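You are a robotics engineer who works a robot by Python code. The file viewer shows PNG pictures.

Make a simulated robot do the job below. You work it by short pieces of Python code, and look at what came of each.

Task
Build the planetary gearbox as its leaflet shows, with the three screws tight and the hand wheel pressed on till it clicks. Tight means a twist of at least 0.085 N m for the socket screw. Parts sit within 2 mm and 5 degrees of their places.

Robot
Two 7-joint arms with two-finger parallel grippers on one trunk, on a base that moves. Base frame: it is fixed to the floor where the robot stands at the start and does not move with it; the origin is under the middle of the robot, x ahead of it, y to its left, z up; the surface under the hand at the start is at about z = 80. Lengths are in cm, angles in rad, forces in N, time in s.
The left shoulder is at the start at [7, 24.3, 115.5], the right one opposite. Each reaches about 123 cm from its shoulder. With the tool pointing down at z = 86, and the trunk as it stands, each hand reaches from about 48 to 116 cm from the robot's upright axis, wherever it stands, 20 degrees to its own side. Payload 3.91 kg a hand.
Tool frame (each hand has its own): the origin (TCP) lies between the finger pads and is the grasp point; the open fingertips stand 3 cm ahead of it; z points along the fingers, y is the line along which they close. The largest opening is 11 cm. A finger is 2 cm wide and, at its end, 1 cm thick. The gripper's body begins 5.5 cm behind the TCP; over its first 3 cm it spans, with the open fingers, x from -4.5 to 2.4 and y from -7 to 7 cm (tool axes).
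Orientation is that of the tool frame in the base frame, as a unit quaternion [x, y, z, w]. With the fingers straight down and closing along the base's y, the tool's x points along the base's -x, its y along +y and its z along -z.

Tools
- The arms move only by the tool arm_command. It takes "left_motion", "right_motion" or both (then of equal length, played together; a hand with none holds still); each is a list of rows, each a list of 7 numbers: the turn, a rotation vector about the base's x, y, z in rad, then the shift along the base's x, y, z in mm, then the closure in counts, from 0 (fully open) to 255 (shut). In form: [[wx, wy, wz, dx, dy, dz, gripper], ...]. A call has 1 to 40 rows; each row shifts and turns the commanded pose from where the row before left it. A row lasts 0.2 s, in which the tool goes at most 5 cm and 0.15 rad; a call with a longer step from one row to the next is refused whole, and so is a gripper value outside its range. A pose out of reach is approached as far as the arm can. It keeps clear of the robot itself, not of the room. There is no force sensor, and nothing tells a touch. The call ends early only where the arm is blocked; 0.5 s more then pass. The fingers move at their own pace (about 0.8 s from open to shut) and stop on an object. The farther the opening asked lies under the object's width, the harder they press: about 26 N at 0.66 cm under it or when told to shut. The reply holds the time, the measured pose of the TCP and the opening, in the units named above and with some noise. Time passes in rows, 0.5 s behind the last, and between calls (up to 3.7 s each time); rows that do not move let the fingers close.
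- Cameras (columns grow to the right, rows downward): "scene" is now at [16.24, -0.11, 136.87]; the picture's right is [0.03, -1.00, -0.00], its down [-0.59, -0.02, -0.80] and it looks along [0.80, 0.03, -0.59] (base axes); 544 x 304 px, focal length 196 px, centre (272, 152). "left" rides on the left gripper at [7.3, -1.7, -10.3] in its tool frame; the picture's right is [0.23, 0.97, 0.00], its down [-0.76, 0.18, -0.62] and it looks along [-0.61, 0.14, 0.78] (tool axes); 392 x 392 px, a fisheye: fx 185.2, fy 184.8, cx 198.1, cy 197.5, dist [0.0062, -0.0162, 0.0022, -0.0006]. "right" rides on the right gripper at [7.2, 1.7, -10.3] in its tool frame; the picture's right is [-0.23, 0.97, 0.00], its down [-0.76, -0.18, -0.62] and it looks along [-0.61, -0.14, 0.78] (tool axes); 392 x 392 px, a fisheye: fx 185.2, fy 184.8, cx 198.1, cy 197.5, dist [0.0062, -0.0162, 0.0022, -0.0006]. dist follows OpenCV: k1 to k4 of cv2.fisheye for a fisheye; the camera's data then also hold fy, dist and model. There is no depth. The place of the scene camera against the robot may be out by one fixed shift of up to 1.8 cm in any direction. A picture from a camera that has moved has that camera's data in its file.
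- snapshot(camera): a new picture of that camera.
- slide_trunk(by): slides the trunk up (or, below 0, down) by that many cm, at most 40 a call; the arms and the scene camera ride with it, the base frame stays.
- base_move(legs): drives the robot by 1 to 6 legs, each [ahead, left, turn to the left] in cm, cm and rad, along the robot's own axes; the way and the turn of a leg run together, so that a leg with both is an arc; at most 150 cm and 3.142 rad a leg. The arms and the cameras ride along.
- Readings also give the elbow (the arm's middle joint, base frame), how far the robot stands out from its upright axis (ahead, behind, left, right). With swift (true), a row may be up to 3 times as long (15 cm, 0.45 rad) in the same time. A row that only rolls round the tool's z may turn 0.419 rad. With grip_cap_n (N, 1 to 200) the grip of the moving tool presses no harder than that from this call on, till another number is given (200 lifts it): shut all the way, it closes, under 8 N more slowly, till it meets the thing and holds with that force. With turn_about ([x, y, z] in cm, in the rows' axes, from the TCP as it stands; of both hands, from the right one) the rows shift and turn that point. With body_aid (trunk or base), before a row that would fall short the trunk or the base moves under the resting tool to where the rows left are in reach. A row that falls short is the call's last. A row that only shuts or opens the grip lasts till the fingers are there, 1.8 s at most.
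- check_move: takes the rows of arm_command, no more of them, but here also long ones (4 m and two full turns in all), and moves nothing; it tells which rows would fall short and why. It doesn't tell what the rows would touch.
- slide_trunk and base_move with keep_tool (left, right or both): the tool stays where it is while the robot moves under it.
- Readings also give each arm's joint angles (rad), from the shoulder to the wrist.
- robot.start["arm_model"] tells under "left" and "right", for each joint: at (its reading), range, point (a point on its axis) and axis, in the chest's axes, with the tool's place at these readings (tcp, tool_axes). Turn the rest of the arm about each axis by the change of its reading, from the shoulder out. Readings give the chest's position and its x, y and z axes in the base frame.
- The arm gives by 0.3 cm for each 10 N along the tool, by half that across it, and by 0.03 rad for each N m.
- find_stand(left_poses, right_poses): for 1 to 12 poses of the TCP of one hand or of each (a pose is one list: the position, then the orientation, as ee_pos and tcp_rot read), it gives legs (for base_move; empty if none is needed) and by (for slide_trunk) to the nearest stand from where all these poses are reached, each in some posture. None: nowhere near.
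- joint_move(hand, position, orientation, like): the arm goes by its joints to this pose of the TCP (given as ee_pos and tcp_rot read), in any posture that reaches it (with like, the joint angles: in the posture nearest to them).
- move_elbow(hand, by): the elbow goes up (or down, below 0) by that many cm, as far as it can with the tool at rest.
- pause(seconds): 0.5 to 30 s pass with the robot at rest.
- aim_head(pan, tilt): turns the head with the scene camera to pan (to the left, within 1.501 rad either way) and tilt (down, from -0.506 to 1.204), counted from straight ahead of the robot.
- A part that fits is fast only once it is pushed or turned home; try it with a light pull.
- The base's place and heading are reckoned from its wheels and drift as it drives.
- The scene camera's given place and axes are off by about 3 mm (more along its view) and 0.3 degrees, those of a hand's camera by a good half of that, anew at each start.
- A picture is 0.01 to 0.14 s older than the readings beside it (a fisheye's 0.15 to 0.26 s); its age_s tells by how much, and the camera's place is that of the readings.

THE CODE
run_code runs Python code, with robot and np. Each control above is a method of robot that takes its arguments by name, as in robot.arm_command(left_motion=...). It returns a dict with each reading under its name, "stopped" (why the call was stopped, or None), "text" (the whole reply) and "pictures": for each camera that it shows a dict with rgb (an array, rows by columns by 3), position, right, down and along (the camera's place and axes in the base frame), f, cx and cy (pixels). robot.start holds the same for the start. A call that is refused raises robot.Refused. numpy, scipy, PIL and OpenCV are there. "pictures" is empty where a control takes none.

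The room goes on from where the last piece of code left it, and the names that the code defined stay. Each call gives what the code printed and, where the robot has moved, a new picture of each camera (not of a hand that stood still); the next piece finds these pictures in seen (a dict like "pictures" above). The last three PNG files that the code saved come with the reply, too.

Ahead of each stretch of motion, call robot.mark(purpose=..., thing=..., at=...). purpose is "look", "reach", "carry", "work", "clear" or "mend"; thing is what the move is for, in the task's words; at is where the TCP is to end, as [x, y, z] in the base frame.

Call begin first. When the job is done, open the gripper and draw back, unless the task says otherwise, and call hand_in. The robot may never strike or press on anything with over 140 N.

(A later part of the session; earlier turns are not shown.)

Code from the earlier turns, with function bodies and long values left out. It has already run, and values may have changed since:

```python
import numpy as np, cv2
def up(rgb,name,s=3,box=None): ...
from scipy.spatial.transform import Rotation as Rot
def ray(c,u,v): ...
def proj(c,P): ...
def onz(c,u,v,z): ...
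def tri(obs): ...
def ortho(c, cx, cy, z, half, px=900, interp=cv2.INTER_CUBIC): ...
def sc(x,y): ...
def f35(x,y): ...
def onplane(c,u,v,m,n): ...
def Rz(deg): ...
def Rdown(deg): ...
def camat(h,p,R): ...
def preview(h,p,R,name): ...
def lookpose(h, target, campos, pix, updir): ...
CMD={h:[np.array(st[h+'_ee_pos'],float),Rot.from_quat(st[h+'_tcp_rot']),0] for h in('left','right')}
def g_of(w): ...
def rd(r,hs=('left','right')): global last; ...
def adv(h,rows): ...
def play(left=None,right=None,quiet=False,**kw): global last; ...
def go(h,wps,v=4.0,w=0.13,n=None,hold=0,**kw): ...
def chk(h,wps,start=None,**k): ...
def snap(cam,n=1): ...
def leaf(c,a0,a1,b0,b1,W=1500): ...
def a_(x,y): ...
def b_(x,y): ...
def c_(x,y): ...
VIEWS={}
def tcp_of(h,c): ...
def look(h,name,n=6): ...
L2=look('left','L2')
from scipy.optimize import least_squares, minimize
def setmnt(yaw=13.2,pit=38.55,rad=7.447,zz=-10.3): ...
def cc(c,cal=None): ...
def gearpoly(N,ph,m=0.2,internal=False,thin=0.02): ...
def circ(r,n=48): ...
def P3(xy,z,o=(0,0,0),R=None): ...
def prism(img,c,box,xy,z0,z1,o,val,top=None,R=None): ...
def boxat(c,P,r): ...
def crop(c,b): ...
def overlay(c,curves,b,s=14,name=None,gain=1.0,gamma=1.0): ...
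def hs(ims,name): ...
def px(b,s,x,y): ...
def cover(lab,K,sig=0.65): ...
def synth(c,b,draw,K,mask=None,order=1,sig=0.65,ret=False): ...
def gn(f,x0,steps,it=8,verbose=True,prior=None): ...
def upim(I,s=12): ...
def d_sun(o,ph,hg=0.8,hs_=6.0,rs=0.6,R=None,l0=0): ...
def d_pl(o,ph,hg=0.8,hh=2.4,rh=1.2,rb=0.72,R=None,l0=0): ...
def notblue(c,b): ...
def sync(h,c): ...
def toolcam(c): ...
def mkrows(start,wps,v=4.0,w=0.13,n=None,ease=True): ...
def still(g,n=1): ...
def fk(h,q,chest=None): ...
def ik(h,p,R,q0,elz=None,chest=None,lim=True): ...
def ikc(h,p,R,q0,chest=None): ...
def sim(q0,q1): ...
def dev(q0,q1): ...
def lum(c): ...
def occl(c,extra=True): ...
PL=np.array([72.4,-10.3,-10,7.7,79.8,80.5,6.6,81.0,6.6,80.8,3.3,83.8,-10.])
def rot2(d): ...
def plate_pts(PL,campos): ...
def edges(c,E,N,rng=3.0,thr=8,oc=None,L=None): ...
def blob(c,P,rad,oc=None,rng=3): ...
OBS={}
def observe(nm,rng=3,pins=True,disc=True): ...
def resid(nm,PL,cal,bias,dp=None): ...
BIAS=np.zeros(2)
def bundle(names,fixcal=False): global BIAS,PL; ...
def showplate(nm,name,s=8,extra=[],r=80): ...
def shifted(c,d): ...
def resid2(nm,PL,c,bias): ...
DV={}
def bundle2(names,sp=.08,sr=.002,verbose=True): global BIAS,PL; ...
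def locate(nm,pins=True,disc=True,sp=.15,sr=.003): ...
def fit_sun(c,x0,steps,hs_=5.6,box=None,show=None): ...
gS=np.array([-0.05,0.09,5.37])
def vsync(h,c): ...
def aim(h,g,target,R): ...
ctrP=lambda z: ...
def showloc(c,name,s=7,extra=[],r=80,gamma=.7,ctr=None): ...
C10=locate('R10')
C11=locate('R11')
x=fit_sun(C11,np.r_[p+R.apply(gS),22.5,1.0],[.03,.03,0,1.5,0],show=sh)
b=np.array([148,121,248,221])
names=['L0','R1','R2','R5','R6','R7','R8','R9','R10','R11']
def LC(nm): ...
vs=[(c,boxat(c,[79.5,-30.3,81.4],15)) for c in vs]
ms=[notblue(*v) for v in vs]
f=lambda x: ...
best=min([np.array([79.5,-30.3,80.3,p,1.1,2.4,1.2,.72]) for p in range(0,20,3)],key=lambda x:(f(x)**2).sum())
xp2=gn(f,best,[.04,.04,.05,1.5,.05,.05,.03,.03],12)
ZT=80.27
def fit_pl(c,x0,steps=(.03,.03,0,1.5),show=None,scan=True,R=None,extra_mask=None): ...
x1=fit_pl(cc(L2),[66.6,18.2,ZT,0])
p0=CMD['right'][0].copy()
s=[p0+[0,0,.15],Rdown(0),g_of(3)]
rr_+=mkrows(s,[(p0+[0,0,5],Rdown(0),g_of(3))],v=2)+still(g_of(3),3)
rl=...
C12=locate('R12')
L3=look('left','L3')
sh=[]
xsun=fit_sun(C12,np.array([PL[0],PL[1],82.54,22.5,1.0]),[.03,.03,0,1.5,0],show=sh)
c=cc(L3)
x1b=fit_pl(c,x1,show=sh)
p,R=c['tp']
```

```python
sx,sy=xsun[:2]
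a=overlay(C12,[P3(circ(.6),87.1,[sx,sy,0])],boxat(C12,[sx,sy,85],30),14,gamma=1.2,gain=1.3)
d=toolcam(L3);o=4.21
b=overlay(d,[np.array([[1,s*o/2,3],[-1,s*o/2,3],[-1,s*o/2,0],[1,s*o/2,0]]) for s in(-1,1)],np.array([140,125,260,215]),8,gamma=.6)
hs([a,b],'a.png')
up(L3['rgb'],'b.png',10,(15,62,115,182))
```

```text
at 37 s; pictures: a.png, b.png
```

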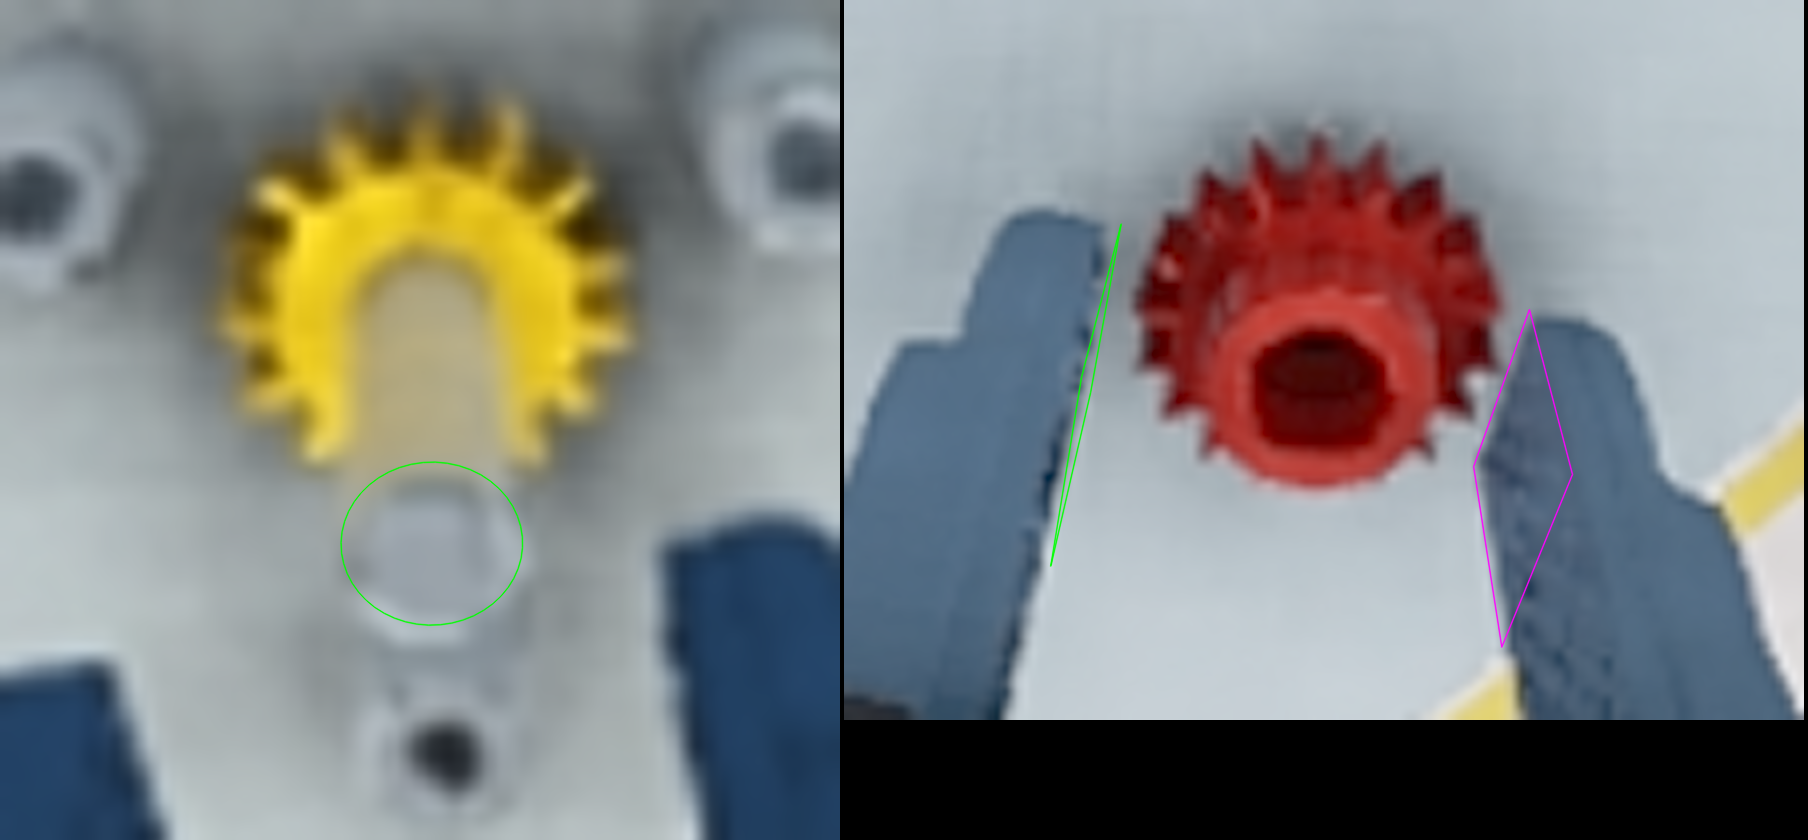

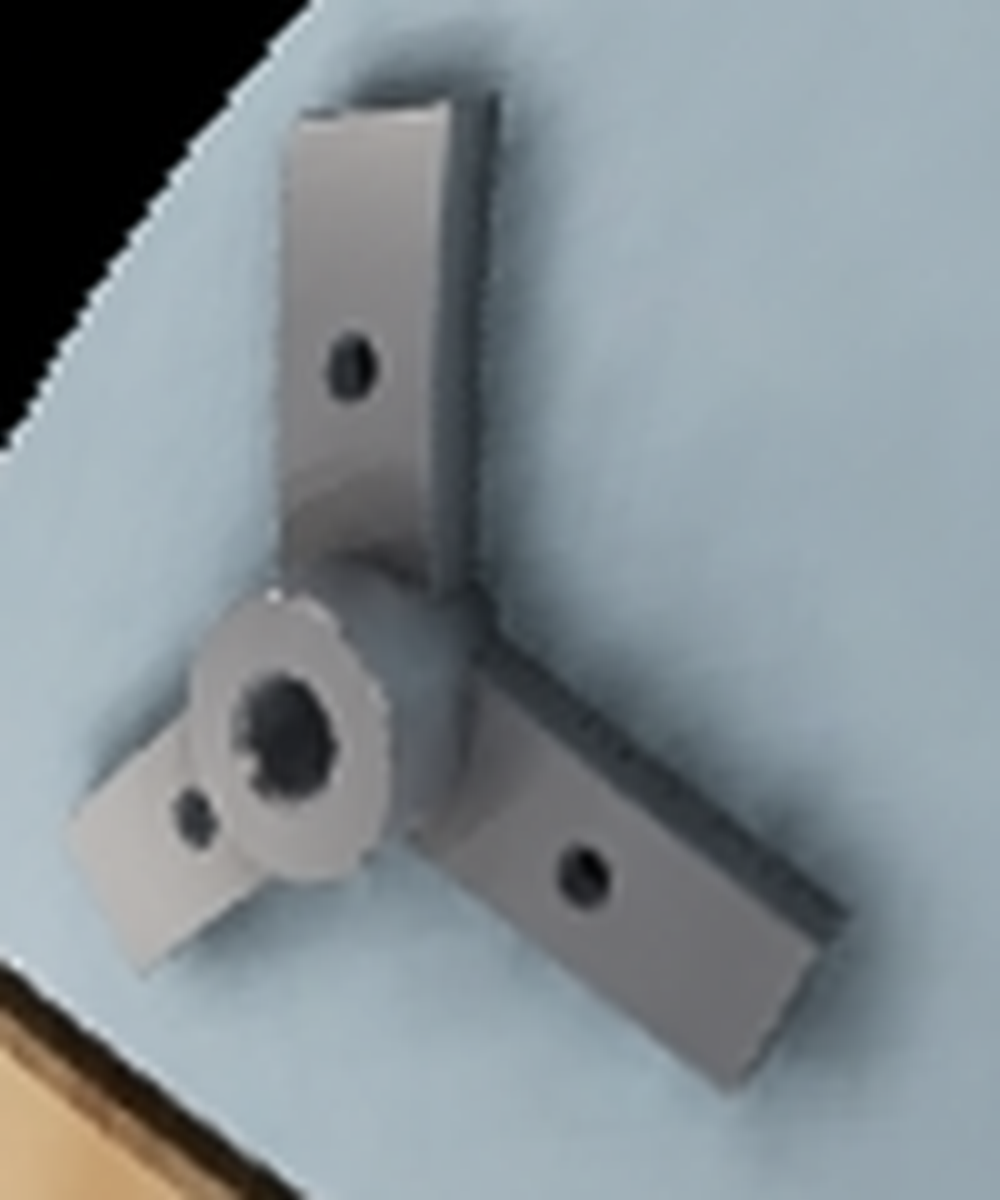

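```python
def pin(k): return PL[:2]+rot2(PL[12]+120*k)@[3.3,0]
def need_phase(phs,k=0):
    al=PL[12]+120*k;return (al+190-20*((phs-al)%24)/24)%20
def wrap(a,m): return (a+m/2)%m-m/2
def yaw_of(R): v=R.apply([0,1,0]);return np.degrees(np.arctan2(v[1],v[0]))-90
print([pin(k) for k in range(3)],need_phase(xsun[3]))
robot.mark(purpose='reach',thing='planet gear',at=[66.45,18.15,84.45])
dy=Rdown(107).apply([0,.15,0]);q=CMD['left'][0]+dy+[0,0,-.1]
rl=mkrows(CMD['left'],[(q,Rdown(107),255)],n=1)+still(255,3)
vsync('right',C12)
rr_=mkrows(CMD['right'],[([78.7,-29.9,90.5],Rdown(20),g_of(4.2))],v=4)
r=play(left=rl,right=rr_+still(g_of(4.2),1))
L4=look('left','L4');R13=look('right','R13')
sh=[];c=cc(L4);x1c=fit_pl(c,x1b,show=sh);p,R=c['tp'];gL=R.inv().apply(x1c[:3]-p);phL=x1c[3]-yaw_of(R);print(p,'in tool',gL,phL)
x2=fit_pl(cc(R13),[78.71,-29.88,ZT,0],show=sh)
hs(sh,'a.png')
```

```text
[array([ 75.823, -10.917]), array([71.476, -7.205]), array([ 70.435, -12.826])] 12.031495446460752
left pos [66.5  18.13 84.58] err [0.049 0.002 0.13 ] roterr [ 0.004  0.002 -0.003] open 2.19 q [ 1.159  0.848 -1.286  2.065 -1.829  1.669 -0.115]
right pos [ 78.84 -29.54  90.67] err [0.14 0.36 0.17] roterr [-0.002 -0.002 -0.012] open 4.21 q [ 1.628  0.918 -1.726  1.787 -1.571  1.449 -2.613]
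t 39.5 stopped None
fit [66.645 18.277 80.27  -0.933] rms 8.48
[66.579 18.124 84.552] in tool [-0.112 -0.119  4.282] 252.35330057697215
fit [ 78.761 -29.84   80.27    0.023] rms 7.11
at 39 s; pictures: scene, right, left, a.png
```

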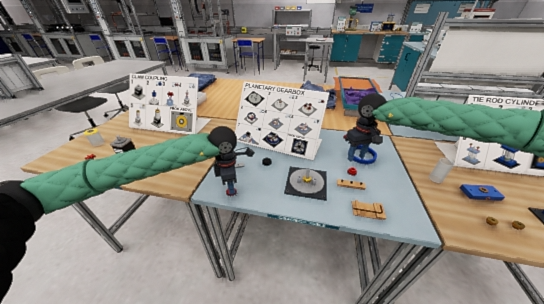

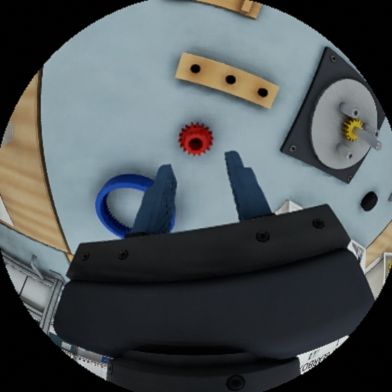

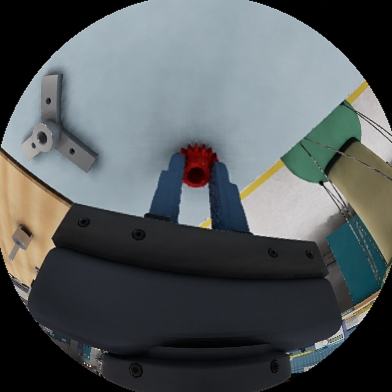

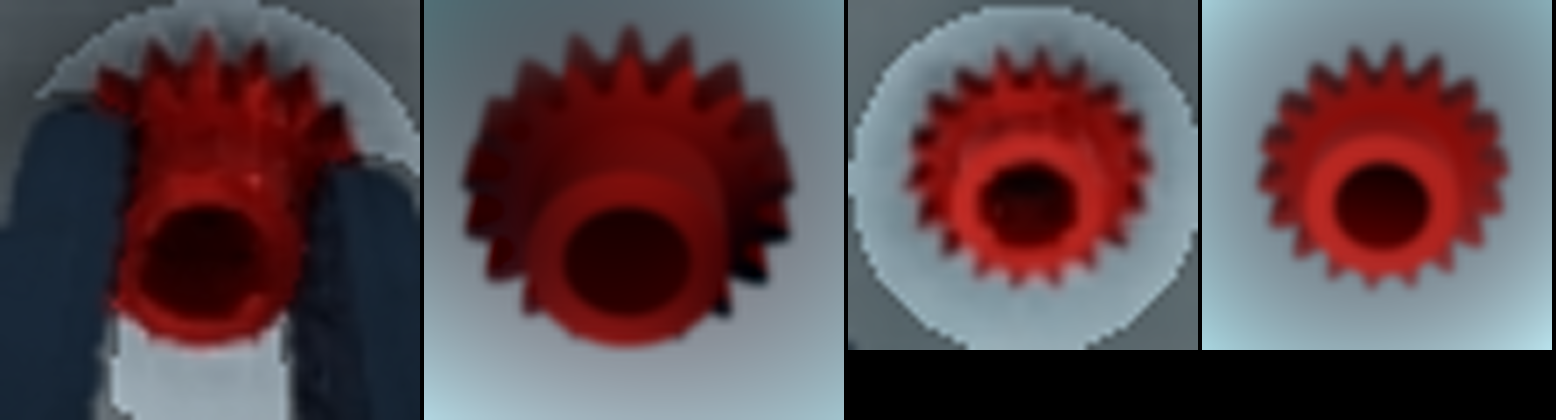

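```python
GC={'right':np.array([0,.09,0]),'left':np.array([0,-.11,0])}
yl=99.7;tl=aim('left',gL,np.r_[pin(1),85.3],Rdown(yl))
robot.mark(purpose='carry',thing='planet gear',at=[float(x) for x in aim('left',gL,np.r_[pin(1),81.54],Rdown(yl))])
rl=mkrows(CMD['left'],[(CMD['left'][0]+[0,0,3],Rdown(107),255,2),([67,14,91],Rdown(106),255),(tl+[-.5,2.5,1.2],Rdown(yl),255),(tl,Rdown(yl),255,2)])+still(255,2)
sync('right',R13)
tr=aim('right',GC['right'],[x2[0],x2[1],84.5],Rdown(20))
rr_=mkrows(CMD['right'],[(tr+[0,0,3],Rdown(20),g_of(4.2)),(tr,Rdown(20),g_of(4.2),1.5)],v=2)
r=play(left=rl,right=rr_)
L5=look('left','L5');R14=look('right','R14')
C5=locate('L5');p,R=C5['tp'];sh=[]
x=fit_pl(C5,np.r_[p+R.apply(gL),phL+yaw_of(R)],show=sh,scan=False);print('planet',x,'pin',pin(1),R.inv().apply(x[:3]-p),(x[3]-yaw_of(R))%20)
xs5=fit_sun(C5,xsun,[.03,.03,0,1.5,0],show=sh)
c=cc(R14);x2b=fit_pl(c,x2,show=sh);p,R=c['tp'];print(p,'in tool',R.inv().apply(x2b[:3]-p))
hs(sh,'a.png');showloc(C5,'b.png',7,[P3(circ(.7),84.34,np.r_[pin(k),0]) for k in range(3)]);
```

```text
sync right true [ 78.668 -29.553  90.587] off [-0.032  0.347  0.087] [-0.002 -0.003 -0.009]
left pos [71.1  -7.24 89.55] err [-0.278  0.096 -0.032] roterr [-0.002  0.001 -0.004] open 2.19 q [ 1.267  0.372 -1.325  1.796 -1.826  1.754 -0.04 ]
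right pos [ 78.88 -30.11  84.32] err [ 0.088 -0.185 -0.18 ] roterr [0.    0.    0.001] open 4.21 q [ 1.545  0.908 -1.749  1.763 -1.635  1.374 -2.625]
t 42.2 stopped None
locate L5 d [-0.24   0.024  0.171] [-1.402  3.453  0.292] n 113 rms 0.083 tcp [71.057 -7.143 89.709] [0.006 0.006 1.736]
fit [71.055 -6.966 85.426 -7.012] rms 17.97
planet [71.055 -6.966 85.426 -7.012] pin [71.476 -7.205] [-0.172 -0.06   4.283] 13.498766546046937
fit [ 72.59  -10.288  82.54   21.776   1.   ] rms 11.68
fit [ 78.743 -29.927  80.27   -0.266] rms 7.45
[ 78.911 -30.077  84.323] in tool [0.108 0.201 4.053]
at 42 s; pictures: scene, right, left, b.png
```

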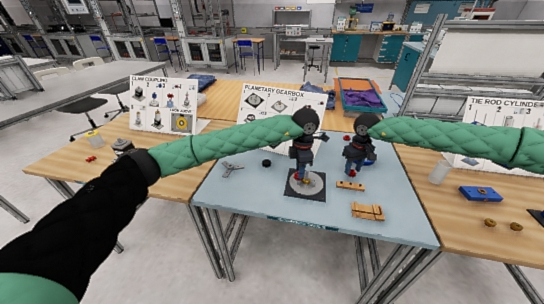

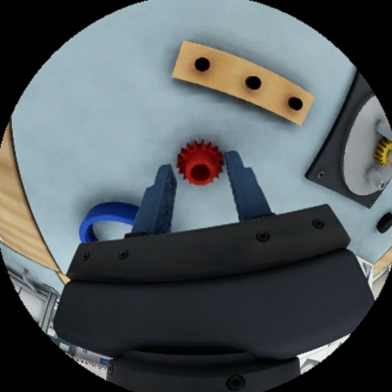

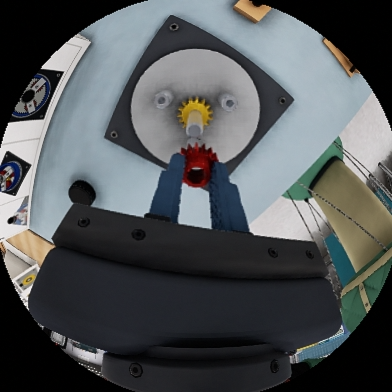

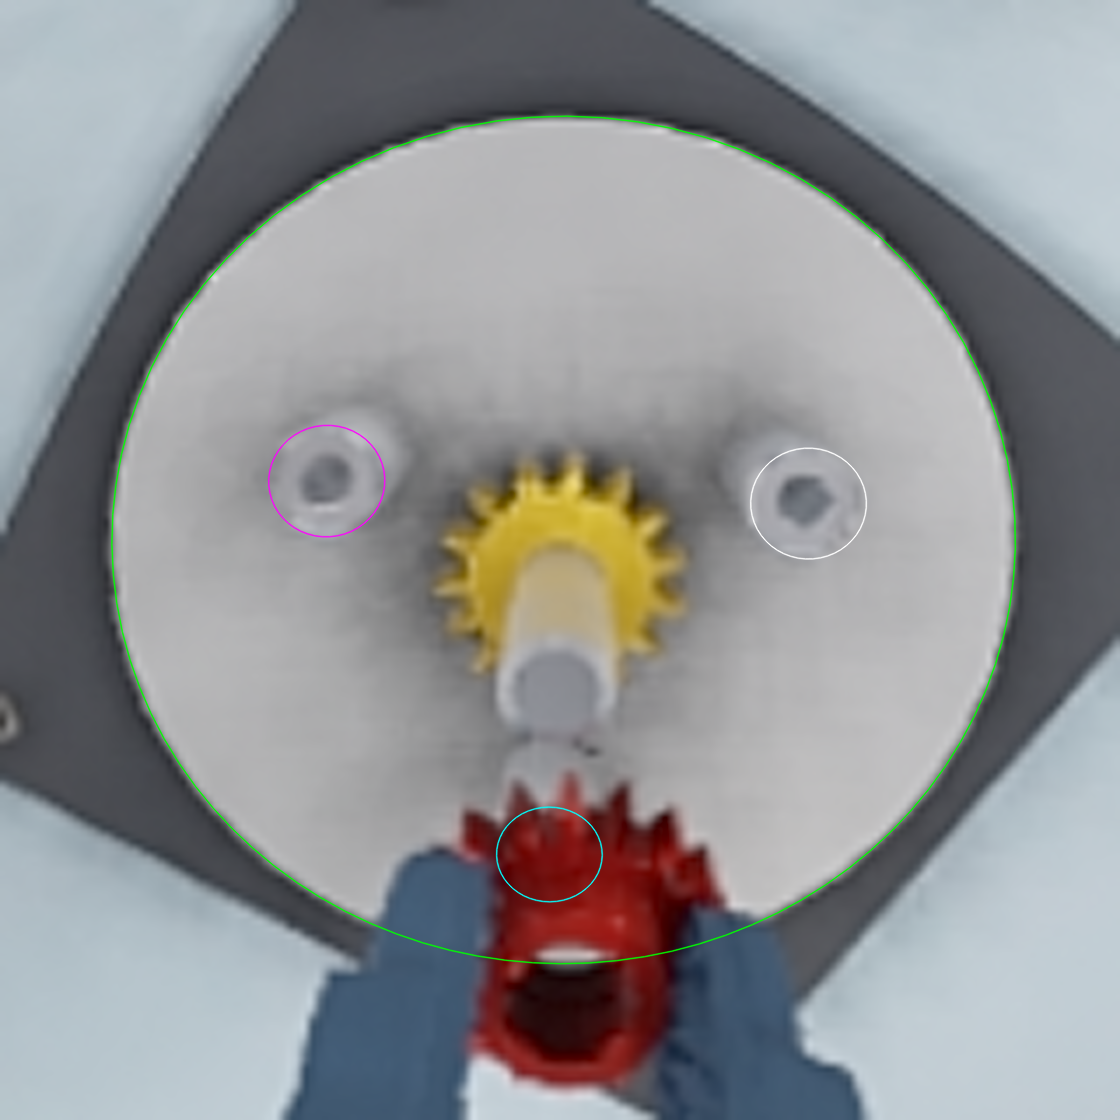

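```python
for nm in('R13','R14'): observe(nm,3,pins=False)
names=['L0','L5','R1','R2','R5','R6','R7','R8','R9','R10','R11','R12','R13','R14']
bundle2(names,sp=.1,sr=.0015)
sh=[];c=cc(L4);x=fit_pl(c,x1c,show=sh,scan=False);p,R=c['tp'];gL=R.inv().apply(x[:3]-p);phL=x[3]-yaw_of(R);print(gL,phL%20)
x=fit_pl(c,x1c,steps=(.03,.03,.08,1.5),scan=False);print(R.inv().apply(x[:3]-p))
c=cc(L3);x=fit_pl(c,x1b,steps=(.03,.03,.08,1.5),scan=False);c=cc(R14);x=fit_pl(c,x2b,steps=(.03,.03,.08,1.5),scan=False)
C5=locate('L5');p,R=C5['tp'];print('planet',p+R.apply(gL),'pin',pin(1))
xs5=fit_sun(C5,xsun,[.03,.03,0,1.5,0]);xs12=fit_sun(LC('R12'),xsun,[.03,.03,0,1.5,0])
def plcurves(o,ph,R=None): return [P3(gearpoly(18,ph),1.0,o,R),P3(circ(1.15),2.22,o,R),P3(circ(.72),2.22,o,R)]
b=np.array([168,132,232,196])
ims=[]
for c in(cc(L4),C5):
    p,R=c['tp'];ims.append(overlay(c,plcurves(p+R.apply(gL),phL+yaw_of(R)),b,12,gamma=.6))
hs(ims,'a.png')
```

```text
PL [ 72.69  -10.206 -10.367   7.755  80.284  80.783   6.579  81.471   6.565  81.207   3.318  84.254 -10.497]
L [-0.022  0.099 -0.093] [-3.471  1.815 -1.194] R [-0.184  0.04   0.095] [-2.151 -0.334  0.375] [ 0.039 -0.005]
L0 [-0.03  -0.011 -0.042] [0.064 0.105 0.045] 186 4 0.066
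L5 [-0.05   0.03   0.076] [-0.455  0.676  0.254] 113 3 0.072
R1 [0.136 0.214 0.094] [-0.932 -0.269  0.074] 182 0 0.145
R2 [ 0.018 -0.032 -0.076] [-0.855  0.443 -1.12 ] 95 0 0.087
R5 [ 0.067  0.203 -0.038] [-0.645 -0.641  0.68 ] 151 4 0.095
R6 [ 0.006 -0.052 -0.038] [-0.31  -0.259 -0.69 ] 117 0 0.118
R7 [-0.049  0.07   0.043] [0.601 0.022 0.539] 99 0 0.096
R8 [ 0.044  0.001 -0.012] [0.687 0.366 0.147] 150 4 0.083
R9 [-0.084 -0.061 -0.043] [ 0.592  1.309 -0.819] 154 5 0.106
R10 [-0.053 -0.008 -0.07 ] [0.323 1.11  1.012] 153 5 0.085
R11 [-0.013 -0.102  0.003] [-0.432 -0.092  0.404] 153 4 0.072
R12 [ 0.109 -0.109  0.079] [ 0.613  0.14  -0.029] 155 5 0.067
R13 [-0.013 -0.043 -0.031] [-0.404 -0.411 -1.148] 123 2 0.114
R14 [-0.072 -0.029  0.06 ] [ 2.179 -1.374  0.806] 56 1 0.185
fit [66.499 18.369 80.27  -0.924] rms 8.68
[-0.241 -0.005  4.283] 12.362527654592185
fit [66.432 18.469 80.079 -0.63 ] rms 8.49
[-0.356  0.03   4.474]
fit [66.363 18.308 80.198 -0.458] rms 8.56
fit [ 78.949 -29.819  79.999  -0.242] rms 7.17
locate L5 d [-0.117  0.049  0.096] [-1.456 -1.917 -0.316] n 154 rms 0.116 tcp [71.239 -7.117 89.617] [0.002 0.002 1.736]
planet [71.194 -6.882 85.334] pin [71.588 -7.096]
fit [ 72.675 -10.19   82.54   22.021   1.   ] rms 11.77
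fit [ 72.735 -10.233  82.54   22.724   1.   ] rms 9.75
at 42 s; pictures: a.png
```

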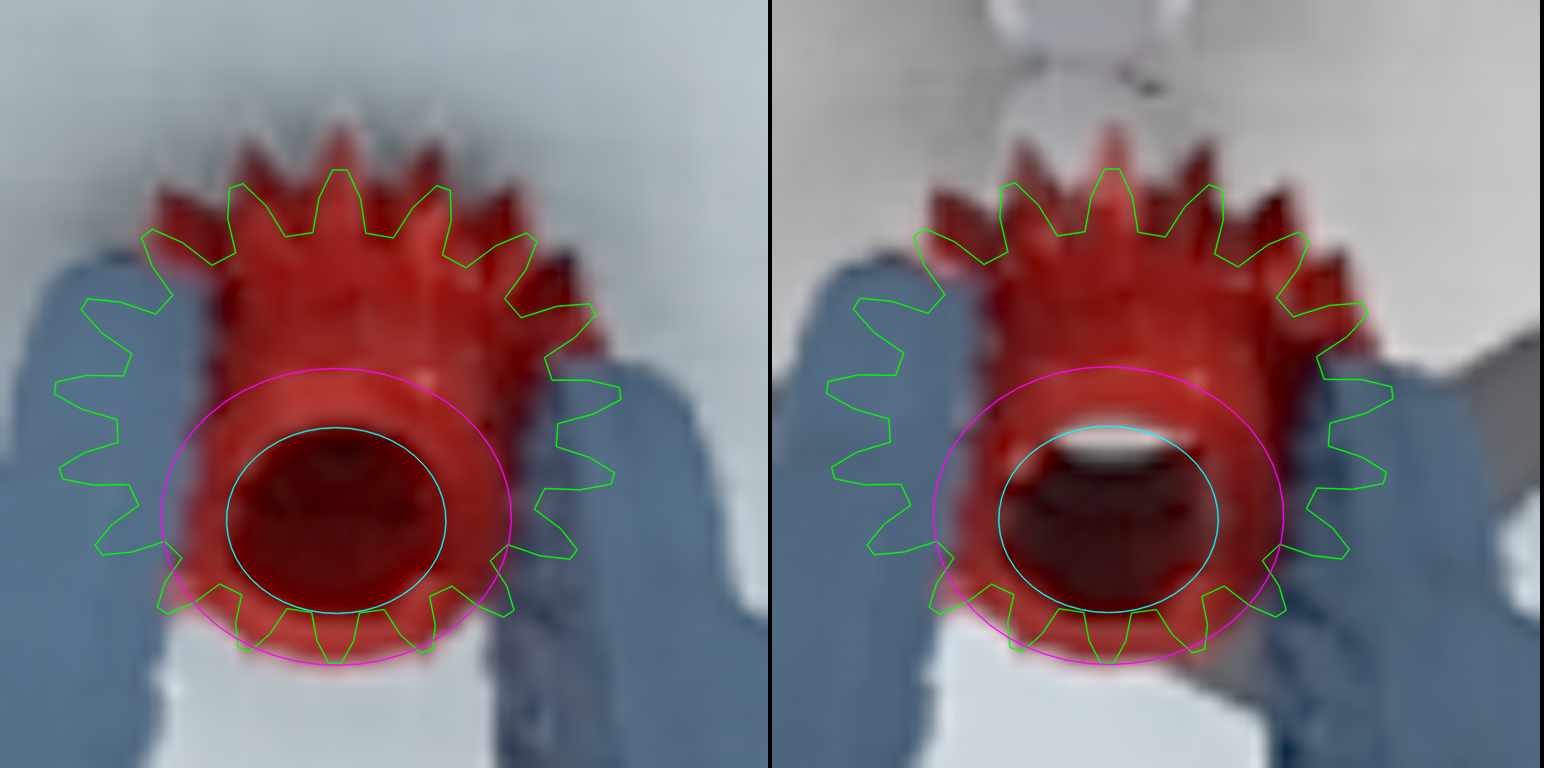

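```python
def observe(nm,rng=3,pins=True,disc=True):
    c=LC(nm);E,N,S=plate_pts(PL,cc(VIEWS[nm])['position']);oc=occl(c);q,n,ok=edges(c,E,N,rng,25,oc)
    if not disc: ok[96:]=False
    near=np.linalg.norm(c['position']-[72.4,-10.3,81])<38
    B=[blob(c,S[k],.25,oc,rng) if near and (k<4 or pins) else None for k in range(7)];OBS[nm]=(q,n,ok,B)
def locate(nm,pins=True,disc=True,sp=.12,sr=.002,quiet=False):
    c0=cc(VIEWS[nm]);bias=BIAS[int(c0['hand']=='right')];d=np.zeros(6);DV[nm]=d
    for rng in(4.5,2,1.5):
        observe(nm,rng,pins,disc)
        d=least_squares(lambda d:np.r_[resid2(nm,PL,shifted(c0,d),bias),d/np.array([sp]*3+[sr]*3)*.15],d,loss='soft_l1',f_scale=.15,x_scale=[1,1,1,.02,.02,.02]).x;DV[nm]=d
    c=LC(nm)
    if not quiet: print('locate',nm,'d',d[:3],d[3:]*1000,'n',int(OBS[nm][2].sum()),sum(b is not None for b in OBS[nm][3]),'rms',np.sqrt(np.mean(resid2(nm,PL,c,bias)**2)).round(3),'tcp',c['tp'][0],'tilt',(c['tp'][1]*Rdown(yaw_of(c['tp'][1])).inv()).as_rotvec()[:2],'yaw %.1f'%wrap(yaw_of(c['tp'][1]),360))
    return c
for nm in names: observe(nm,1.5,pins=nm not in('R13','R14'))
bundle2(names,sp=.1,sr=.0015,verbose=False)
ZT=PL[7]-1.28;ZD=PL[7]
c=cc(L4);x=fit_pl(c,np.r_[x1c[:2],ZT,x1c[3]],scan=False);p,R=c['tp'];gL=R.inv().apply(x[:3]-p);phL=x[3]-yaw_of(R);print(gL,phL%20)
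C5=locate('L5');p,R=C5['tp'];print('planet',p+R.apply(gL),'pin',pin(1))
vsync('left',C5)
yl=99.7+wrap(need_phase(22.4)-phL-99.7,20);print(yl)
tl=aim('left',gL,np.r_[pin(1),84.55],Rdown(yl))
r=go('left',[(tl,Rdown(yl),255)],v=.4,hold=2)
L6=look('left','L6');C6=locate('L6');p,R=C6['tp'];print('planet',p+R.apply(gL),'pin',pin(1))
showloc(C6,'b.png',10,plcurves(p+R.apply(gL),phL+yaw_of(R))+[P3(circ(.7),84.3,np.r_[pin(1),0])],r=50,ctr=np.r_[pin(1),83]);
```

```text
PL [ 72.701 -10.215 -10.368   7.756  80.278  80.776   6.581  81.464   6.567  81.211   3.319  84.24  -10.407]
L [-0.05   0.158 -0.093] [-1.085  2.969 -1.083] R [-0.201  0.031  0.095] [-2.117 -0.011  0.374] [ 0.04  -0.004]
fit [66.445 18.414 80.184 -0.809] rms 8.48
[-0.3    0.034  4.37 ] 12.476987216175331
locate L5 d [-0.052  0.011  0.09 ] [-0.179  0.181 -0.049] n 154 5 rms 0.11 tcp [71.281 -7.143 89.626] tilt [0.    0.005] yaw 99.5
planet [71.179 -6.85  85.257] pin [71.594 -7.106]
99.77612293975314
left pos [71.67 -7.44 88.84] err [-0.008 -0.044 -0.08 ] roterr [ 0.    -0.003  0.004] open 2.19 q [ 1.264  0.367 -1.332  1.784 -1.841  1.744 -0.038]
t 43.5 stopped None
locate L6 d [-0.039  0.128  0.065] [-0.203 -0.536  0.68 ] n 152 5 rms 0.064 tcp [71.745 -7.386 88.895] tilt [ 0.002 -0.004] yaw 100.0
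planet [71.679 -7.089 84.526] pin [71.594 -7.106]
at 44 s; pictures: scene, left, b.png
```

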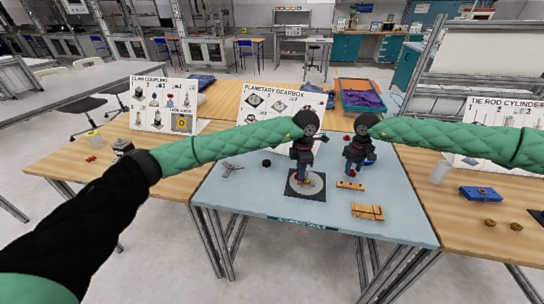

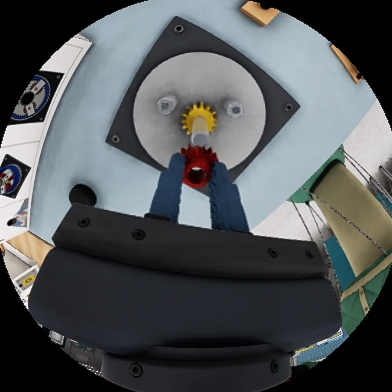

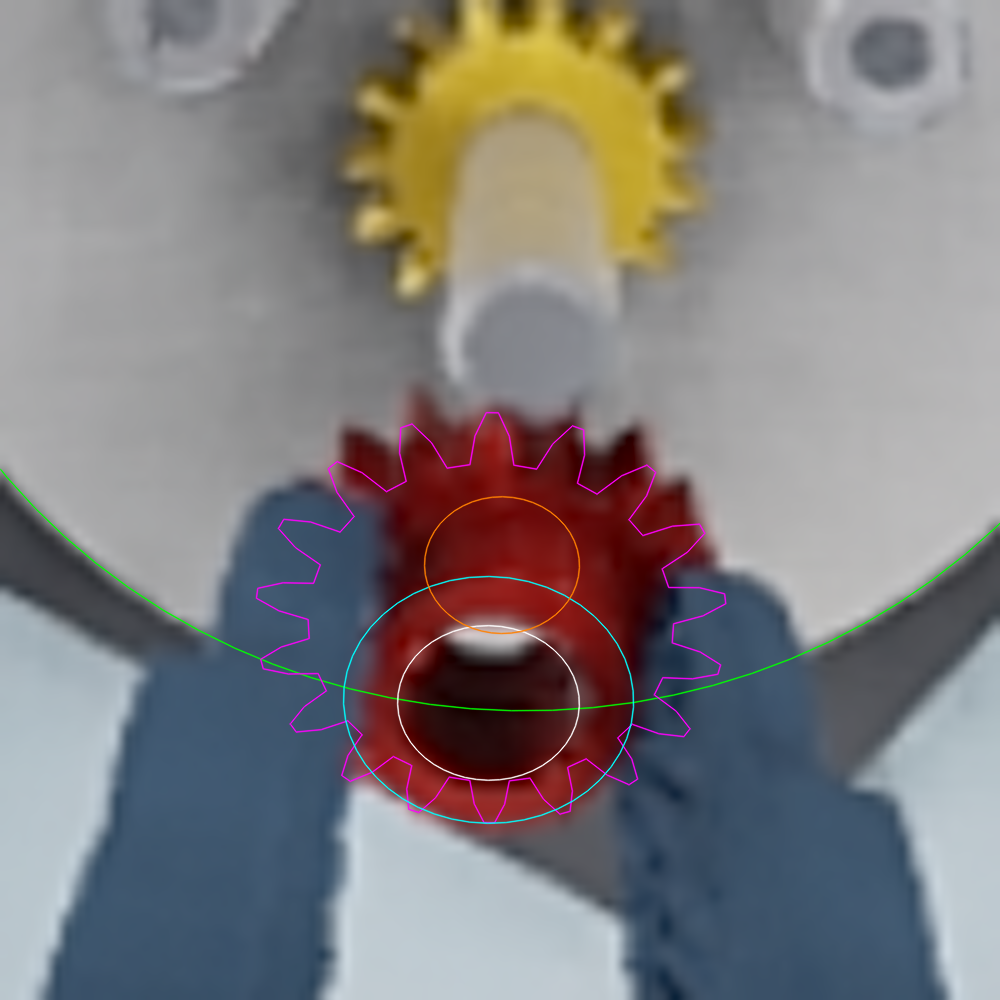

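```python
CMD['left'][0]=C6['tp'][0].copy()
tl=CMD['left'][0]+[-.06,-.01,0]
r=go('left',[(tl+[0,0,-.2],Rdown(yl),255,.2),(tl+[0,0,-1.85],Rdown(yl),255)],v=.35,hold=2)
L7=look('left','L7');C7=locate('L7');p,R=C7['tp'];print('planet',p+R.apply(gL),'pin',pin(1),'cmd',CMD['left'][0])
a=showloc(C7,None,8,plcurves(p+R.apply(gL),phL+yaw_of(R)),r=50,ctr=np.r_[pin(1),83])
ims=[a]
if p[2]-CMD['left'][0][2]<.15:
    r=go('left',[(CMD['left'][0]+[0,0,-(p+R.apply(gL))[2]+ZD-.12],Rdown(yl),255)],v=.3,hold=2)
    L8=look('left','L8');C8=locate('L8');p,R=C8['tp'];print('planet',p+R.apply(gL),'pin',pin(1),'cmd',CMD['left'][0])
    ims.append(showloc(C8,None,8,plcurves(p+R.apply(gL),phL+yaw_of(R)),r=50,ctr=np.r_[pin(1),83]))
hs(ims,'a.png')
```

```text
left pos [71.5  -7.5  87.07] err [-0.185 -0.104  0.025] roterr [-0.     0.003  0.004] open 2.19 q [ 1.246  0.367 -1.346  1.773 -1.855  1.726 -0.047]
t 45.4 stopped None
locate L7 d [-0.028  0.101  0.112] [ 0.419 -0.041  1.269] n 154 5 rms 0.091 tcp [71.746 -7.408 87.013] tilt [0.001 0.002] yaw 100.0
planet [71.651 -7.116 82.644] pin [71.594 -7.106] cmd [71.685 -7.396 87.045]
left pos [71.68 -7.49 85.78] err [-0.005 -0.094  0.035] roterr [ 0.002 -0.001  0.004] open 2.19 q [ 1.237  0.367 -1.354  1.772 -1.869  1.716 -0.049]
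t 47.1 stopped None
locate L8 d [ 0.025  0.088 -0.034] [0.524 0.069 0.456] n 158 6 rms 0.07 tcp [71.721 -7.413 85.936] tilt [ 0.002 -0.002] yaw 100.0
planet [71.644 -7.114 81.567] pin [71.594 -7.106] cmd [71.685 -7.396 85.745]
at 47 s; pictures: scene, left, a.png
```

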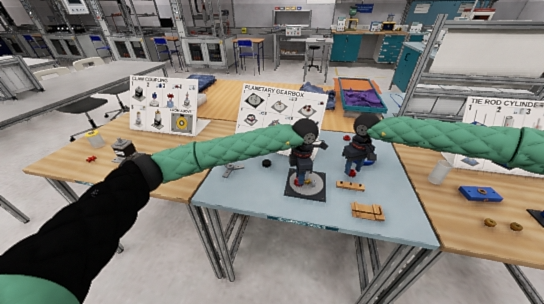

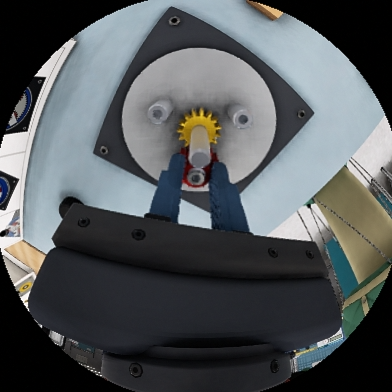

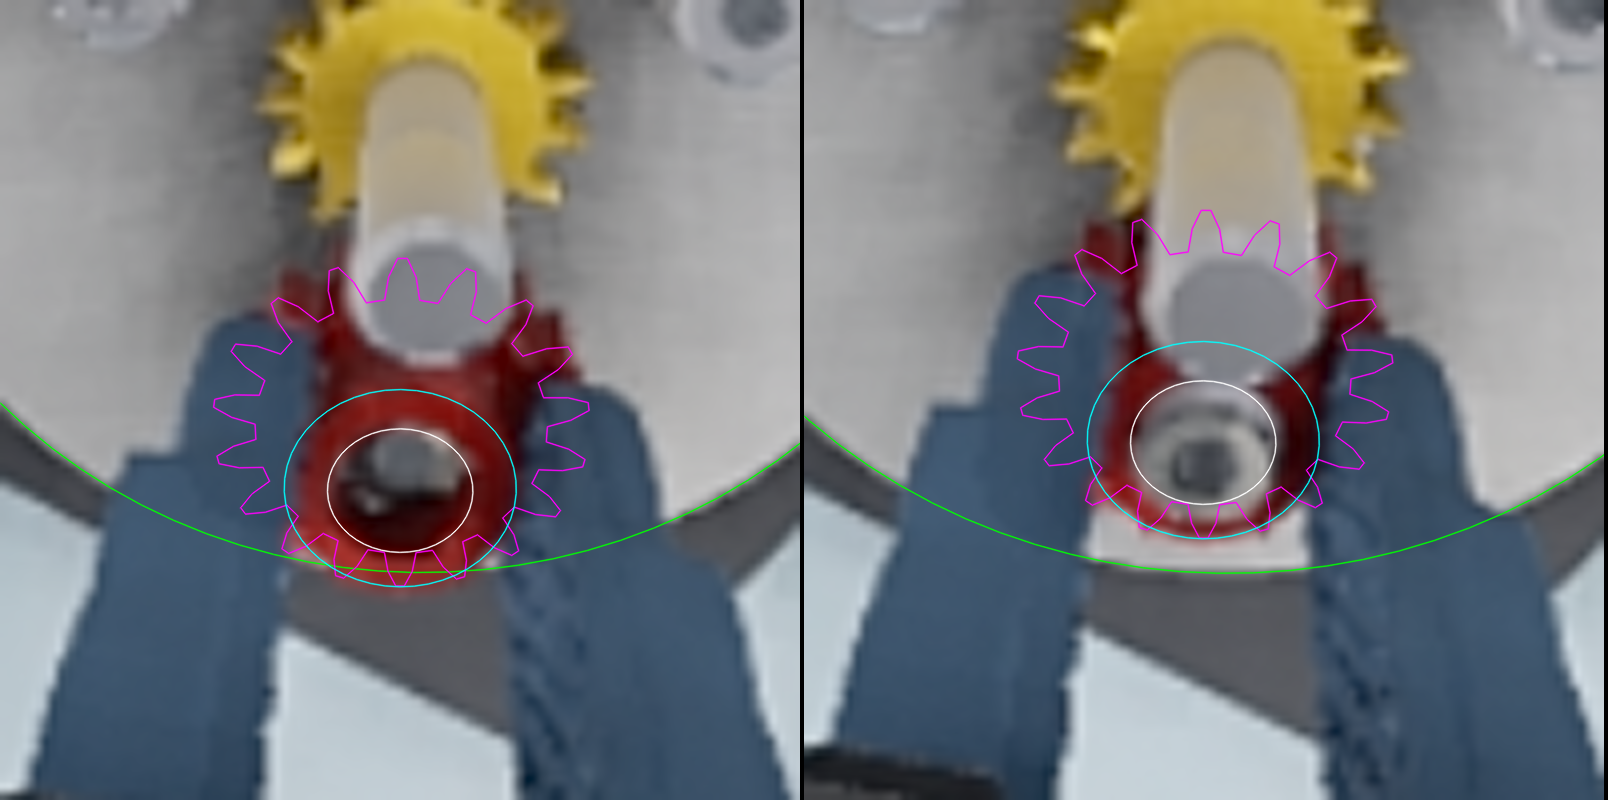

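```python
c=LC('R8');p,R=c['tp'];x=fit_sun(c,np.r_[p+R.apply([0,.1,5.2]),22.5,1],[.03,.03,0,1.5,0]);gy=R.inv().apply(x[:3]-p)[1];GC['right']=np.array([0,gy,0]);GC['left']=np.array([0,gL[1],0]);print(GC)
c=cc(R14);x2b=fit_pl(c,np.r_[x2b[:2],ZT,x2b[3]],scan=False);p,R=c['tp'];g=R.inv().apply(x2b[:3]-p);print(g)
robot.mark(purpose='clear',thing='planet gear',at=[71.7,-7.4,92])
p0=CMD['left'][0].copy();G=g_of(3.6)
rl=[[0,0,0,0,0,1.5,round(G)]]+still(G,1)+mkrows([p0+[0,0,.15],Rdown(yl),G],[(p0+[0,0,6],Rdown(yl),G)],v=2)+still(G,2)
d=R.apply([0,g[1]-gy,0])+[0,0,0.05]
rr_=mkrows(CMD['right'],[(CMD['right'][0]+d,Rdown(20),255)],n=1)+still(255,3)
r=play(left=rl,right=rr_)
L9=look('left','L9');C9=locate('L9');R15=look('right','R15')
sh=[];xsun=fit_sun(C9,np.r_[PL[:2],ZD+1,22.4,1],[.03,.03,0,1.5,0],show=sh);xpL=fit_pl(C9,np.r_[pin(1),ZD,12],show=sh,scan=False)
c=cc(R15);x=fit_pl(c,x2b,show=sh,scan=False);p,R=c['tp'];gR=R.inv().apply(x[:3]-p);phR=x[3]-yaw_of(R);print(p,gR,phR%20,need_phase(xsun[3]))
hs(sh,'a.png')
```

```text
fit [ 72.285 -10.129  85.736  22.671   1.   ] rms 10.98
{'right': array([0.   , 0.157, 0.   ]), 'left': array([0.   , 0.034, 0.   ])}
fit [ 78.854 -29.834  80.184  -0.214] rms 7.40
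[-0.028  0.251  4.139]
left pos [71.72 -7.43 91.76] err [ 0.035 -0.034  0.015] roterr [ 0.005 -0.007  0.004] open 3.59 q [ 1.318  0.37  -1.342  1.792 -1.794  1.749 -0.023]
right pos [ 78.79 -30.06  84.27] err [ 0.03  -0.224 -0.28 ] roterr [0.004 0.003 0.005] open 2.3 q [ 1.545  0.906 -1.747  1.765 -1.632  1.375 -2.63 ]
t 48.8 stopped None
locate L9 d [-0.094  0.214 -0.041] [-0.069 -1.281  1.515] n 168 6 rms 0.119 tcp [71.747 -7.302 91.744] tilt [ 0.003 -0.009] yaw 100.0
fit [ 72.671 -10.173  82.464  21.986   1.   ] rms 16.00
fit [71.601 -7.07  81.464 12.686] rms 29.14
fit [ 78.819 -29.776  80.184   0.29 ] rms 6.48
[ 78.851 -29.968  84.349] [-0.039  0.179  4.166] 19.942862139406156 12.598327442065113
at 49 s; pictures: scene, right, left
```

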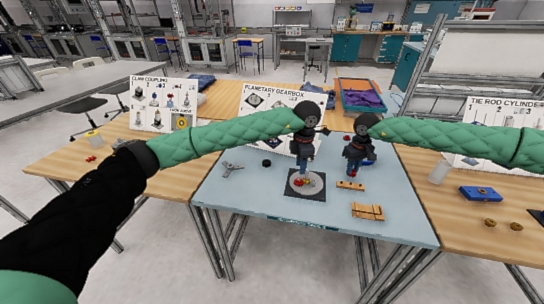

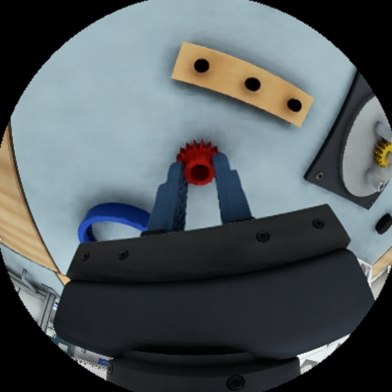

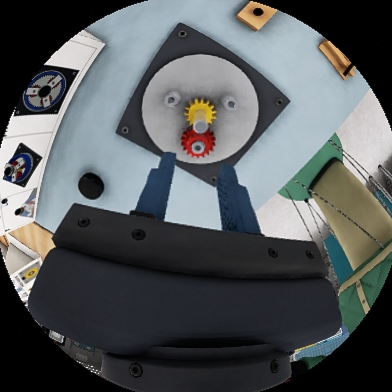

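```python
vsync('left',C9)
yr=32.5;tr=aim('right',gR,np.r_[pin(2),84.9],Rdown(yr))
robot.mark(purpose='carry',thing='planet gear',at=[float(x) for x in aim('right',gR,np.r_[pin(2),ZD],Rdown(yr))])
rl=mkrows(CMD['left'],[([73,-3,93.5],Rdown(95),g_of(5)),([80.8,21,91],Rdown(44.6),g_of(5))])
rr_=mkrows(CMD['right'],[(CMD['right'][0]+[0,0,3],Rdown(20),255,1.5),([77,-27,91],Rdown(22),255,3),(tr+[.3,-2.5,1.5],Rdown(yr),255),(tr,Rdown(yr),255,1.5)])+still(255,3)
r=play(left=rl,right=rr_)
L10=look('left','L10');R16=look('right','R16');C16=locate('R16');p,R=C16['tp']
b=np.array([165,132,235,196]);ims=[]
for c in(cc(R15),C16):
    p,R=c['tp'];ims.append(overlay(c,plcurves(p+R.apply(gR),phR+yaw_of(R)),b,11,gamma=.6))
hs(ims,'a.png');print('planet',p+R.apply(gR),'pin',pin(2))
x=fit_pl(C16,np.r_[p+R.apply(gR),phR+yaw_of(R)],scan=False);print(R.inv().apply(x[:3]-p),(x[3]-yaw_of(R))%20)
```

```text
left pos [80.76 20.9  90.92] err [-0.04 -0.1  -0.08] roterr [-0.006  0.008  0.003] open 5.01 q [ 1.333  0.764 -1.339  1.737 -1.728  1.66  -1.414]
right pos [ 70.71 -13.08  88.9 ] err [ 0.086 -0.18  -0.166] roterr [ 0.001 -0.004 -0.002] open 2.3 q [ 1.592  0.744 -1.733  1.965 -1.627  1.422 -2.484]
t 52.2 stopped None
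locate R16 d [0.081 0.014 0.067] [0.304 0.565 1.313] n 139 4 rms 0.084 tcp [ 70.843 -12.936  88.926] tilt [ 0.001 -0.002] yaw 32.5
planet [ 70.79  -12.758  84.759] pin [ 70.562 -12.728]
fit [ 70.819 -12.748  84.759  11.985] rms 9.47
[-0.07   0.172  4.166] 19.527805323494263
at 52 s; pictures: scene, right, left, a.png
```

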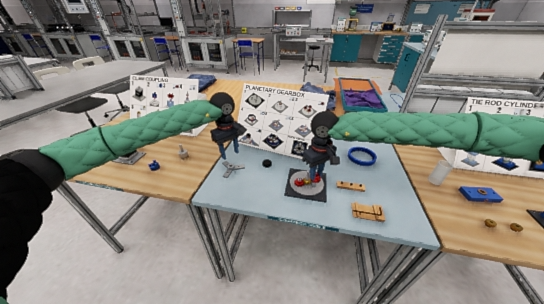

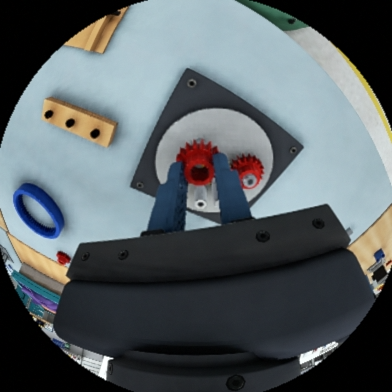

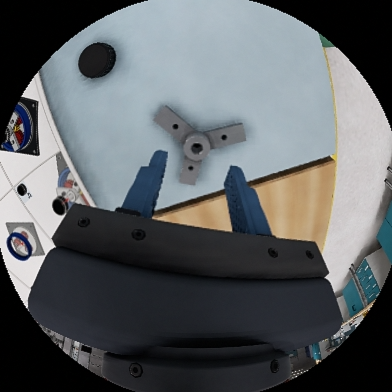

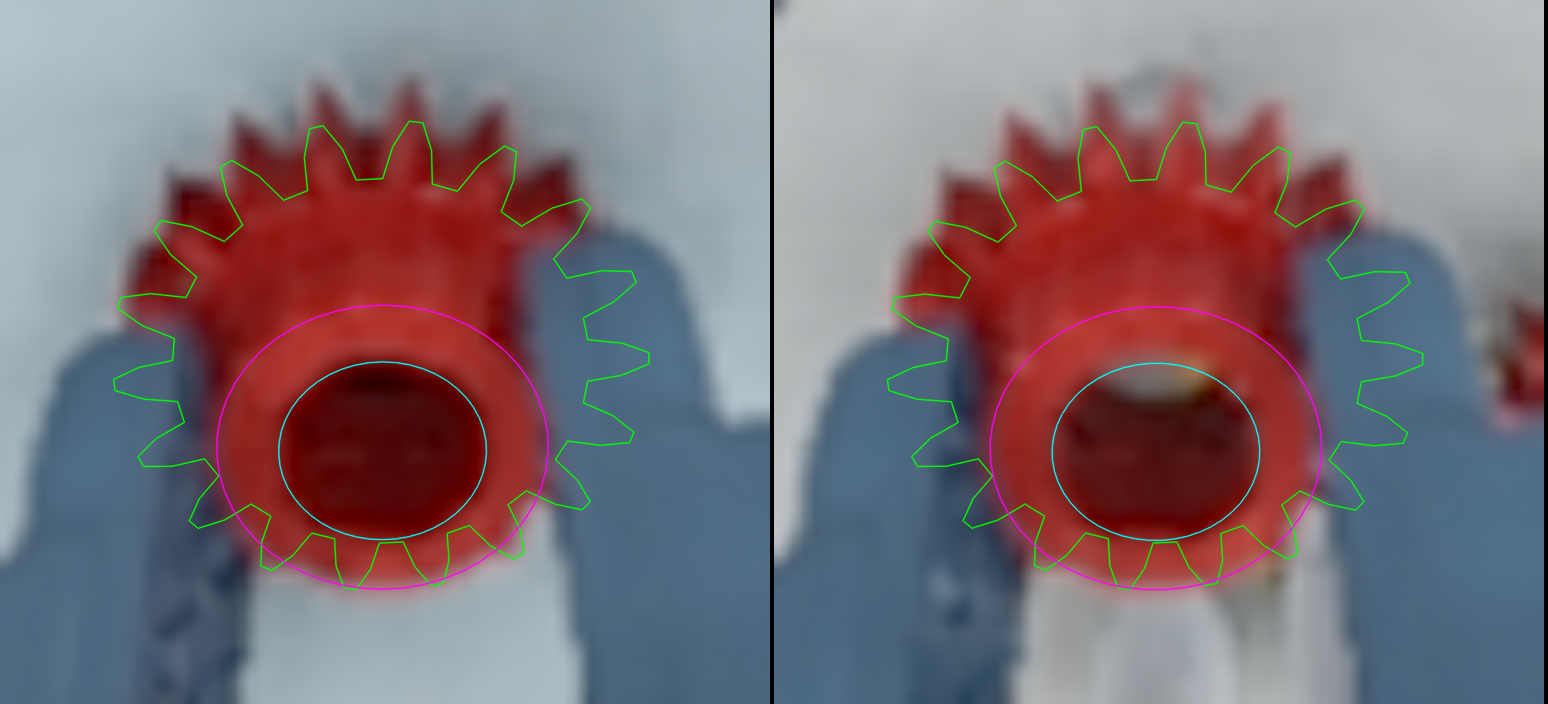

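```python
NV=[100]
def see(h,**k):
    NV[0]+=1;nm=h[0].upper()+str(NV[0]);look(h,nm);c=locate(nm,**k);c['name']=nm;return c
def at(c,g): p,R=c['tp'];return p+R.apply(g)
def step_to(h,c,g,target,yaw=None,v=.4,gain=1.0,hold=2,n=None):
    # shift the held point g to target; keeps the commanded tilt
    d=np.array(target,float)-at(c,g);d[:2]*=gain
    R=CMD[h][1] if yaw is None else Rdown(yaw)
    return go(h,[(CMD[h][0]+d,R,CMD[h][2])],v=v,hold=hold,n=n,quiet=True)
gR=(gR+np.array([-.07,.172,4.166]))/2
CMD['right'][0]=C16['tp'][0].copy()
step_to('right',C16,gR,np.r_[pin(2),84.45],gain=.9,n=2)
C=see('right');e=at(C,gR)[:2]-pin(2);print('planet',at(C,gR),'err',e)
if np.linalg.norm(e)<.11:
    p0=CMD['right'][0]-np.r_[e*.7,0];z=at(C,gR)[2]
    r=go('right',[(p0+[0,0,-.15],Rdown(yr),255,.15),(p0+[0,0,82.7-z],Rdown(yr),255,.35),(p0+[0,0,ZD-.1-z],Rdown(yr),255,.3)],hold=2)
    C=see('right');print('planet',at(C,gR),'pin',pin(2),ZD)
showloc(C,'a.png',10,plcurves(at(C,gR),phR+yaw_of(C['tp'][1])),r=55,ctr=np.r_[pin(2),83]);
```

```text
locate R101 d [ 0.089 -0.112 -0.034] [-0.016  0.484 -0.456] n 131 4 rms 0.075 tcp [ 70.543 -13.04   88.661] tilt [-0.    -0.002] yaw 32.4
planet [ 70.505 -12.864  84.495] err [-0.057 -0.136]
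at 53 s; pictures: scene, a.png
```

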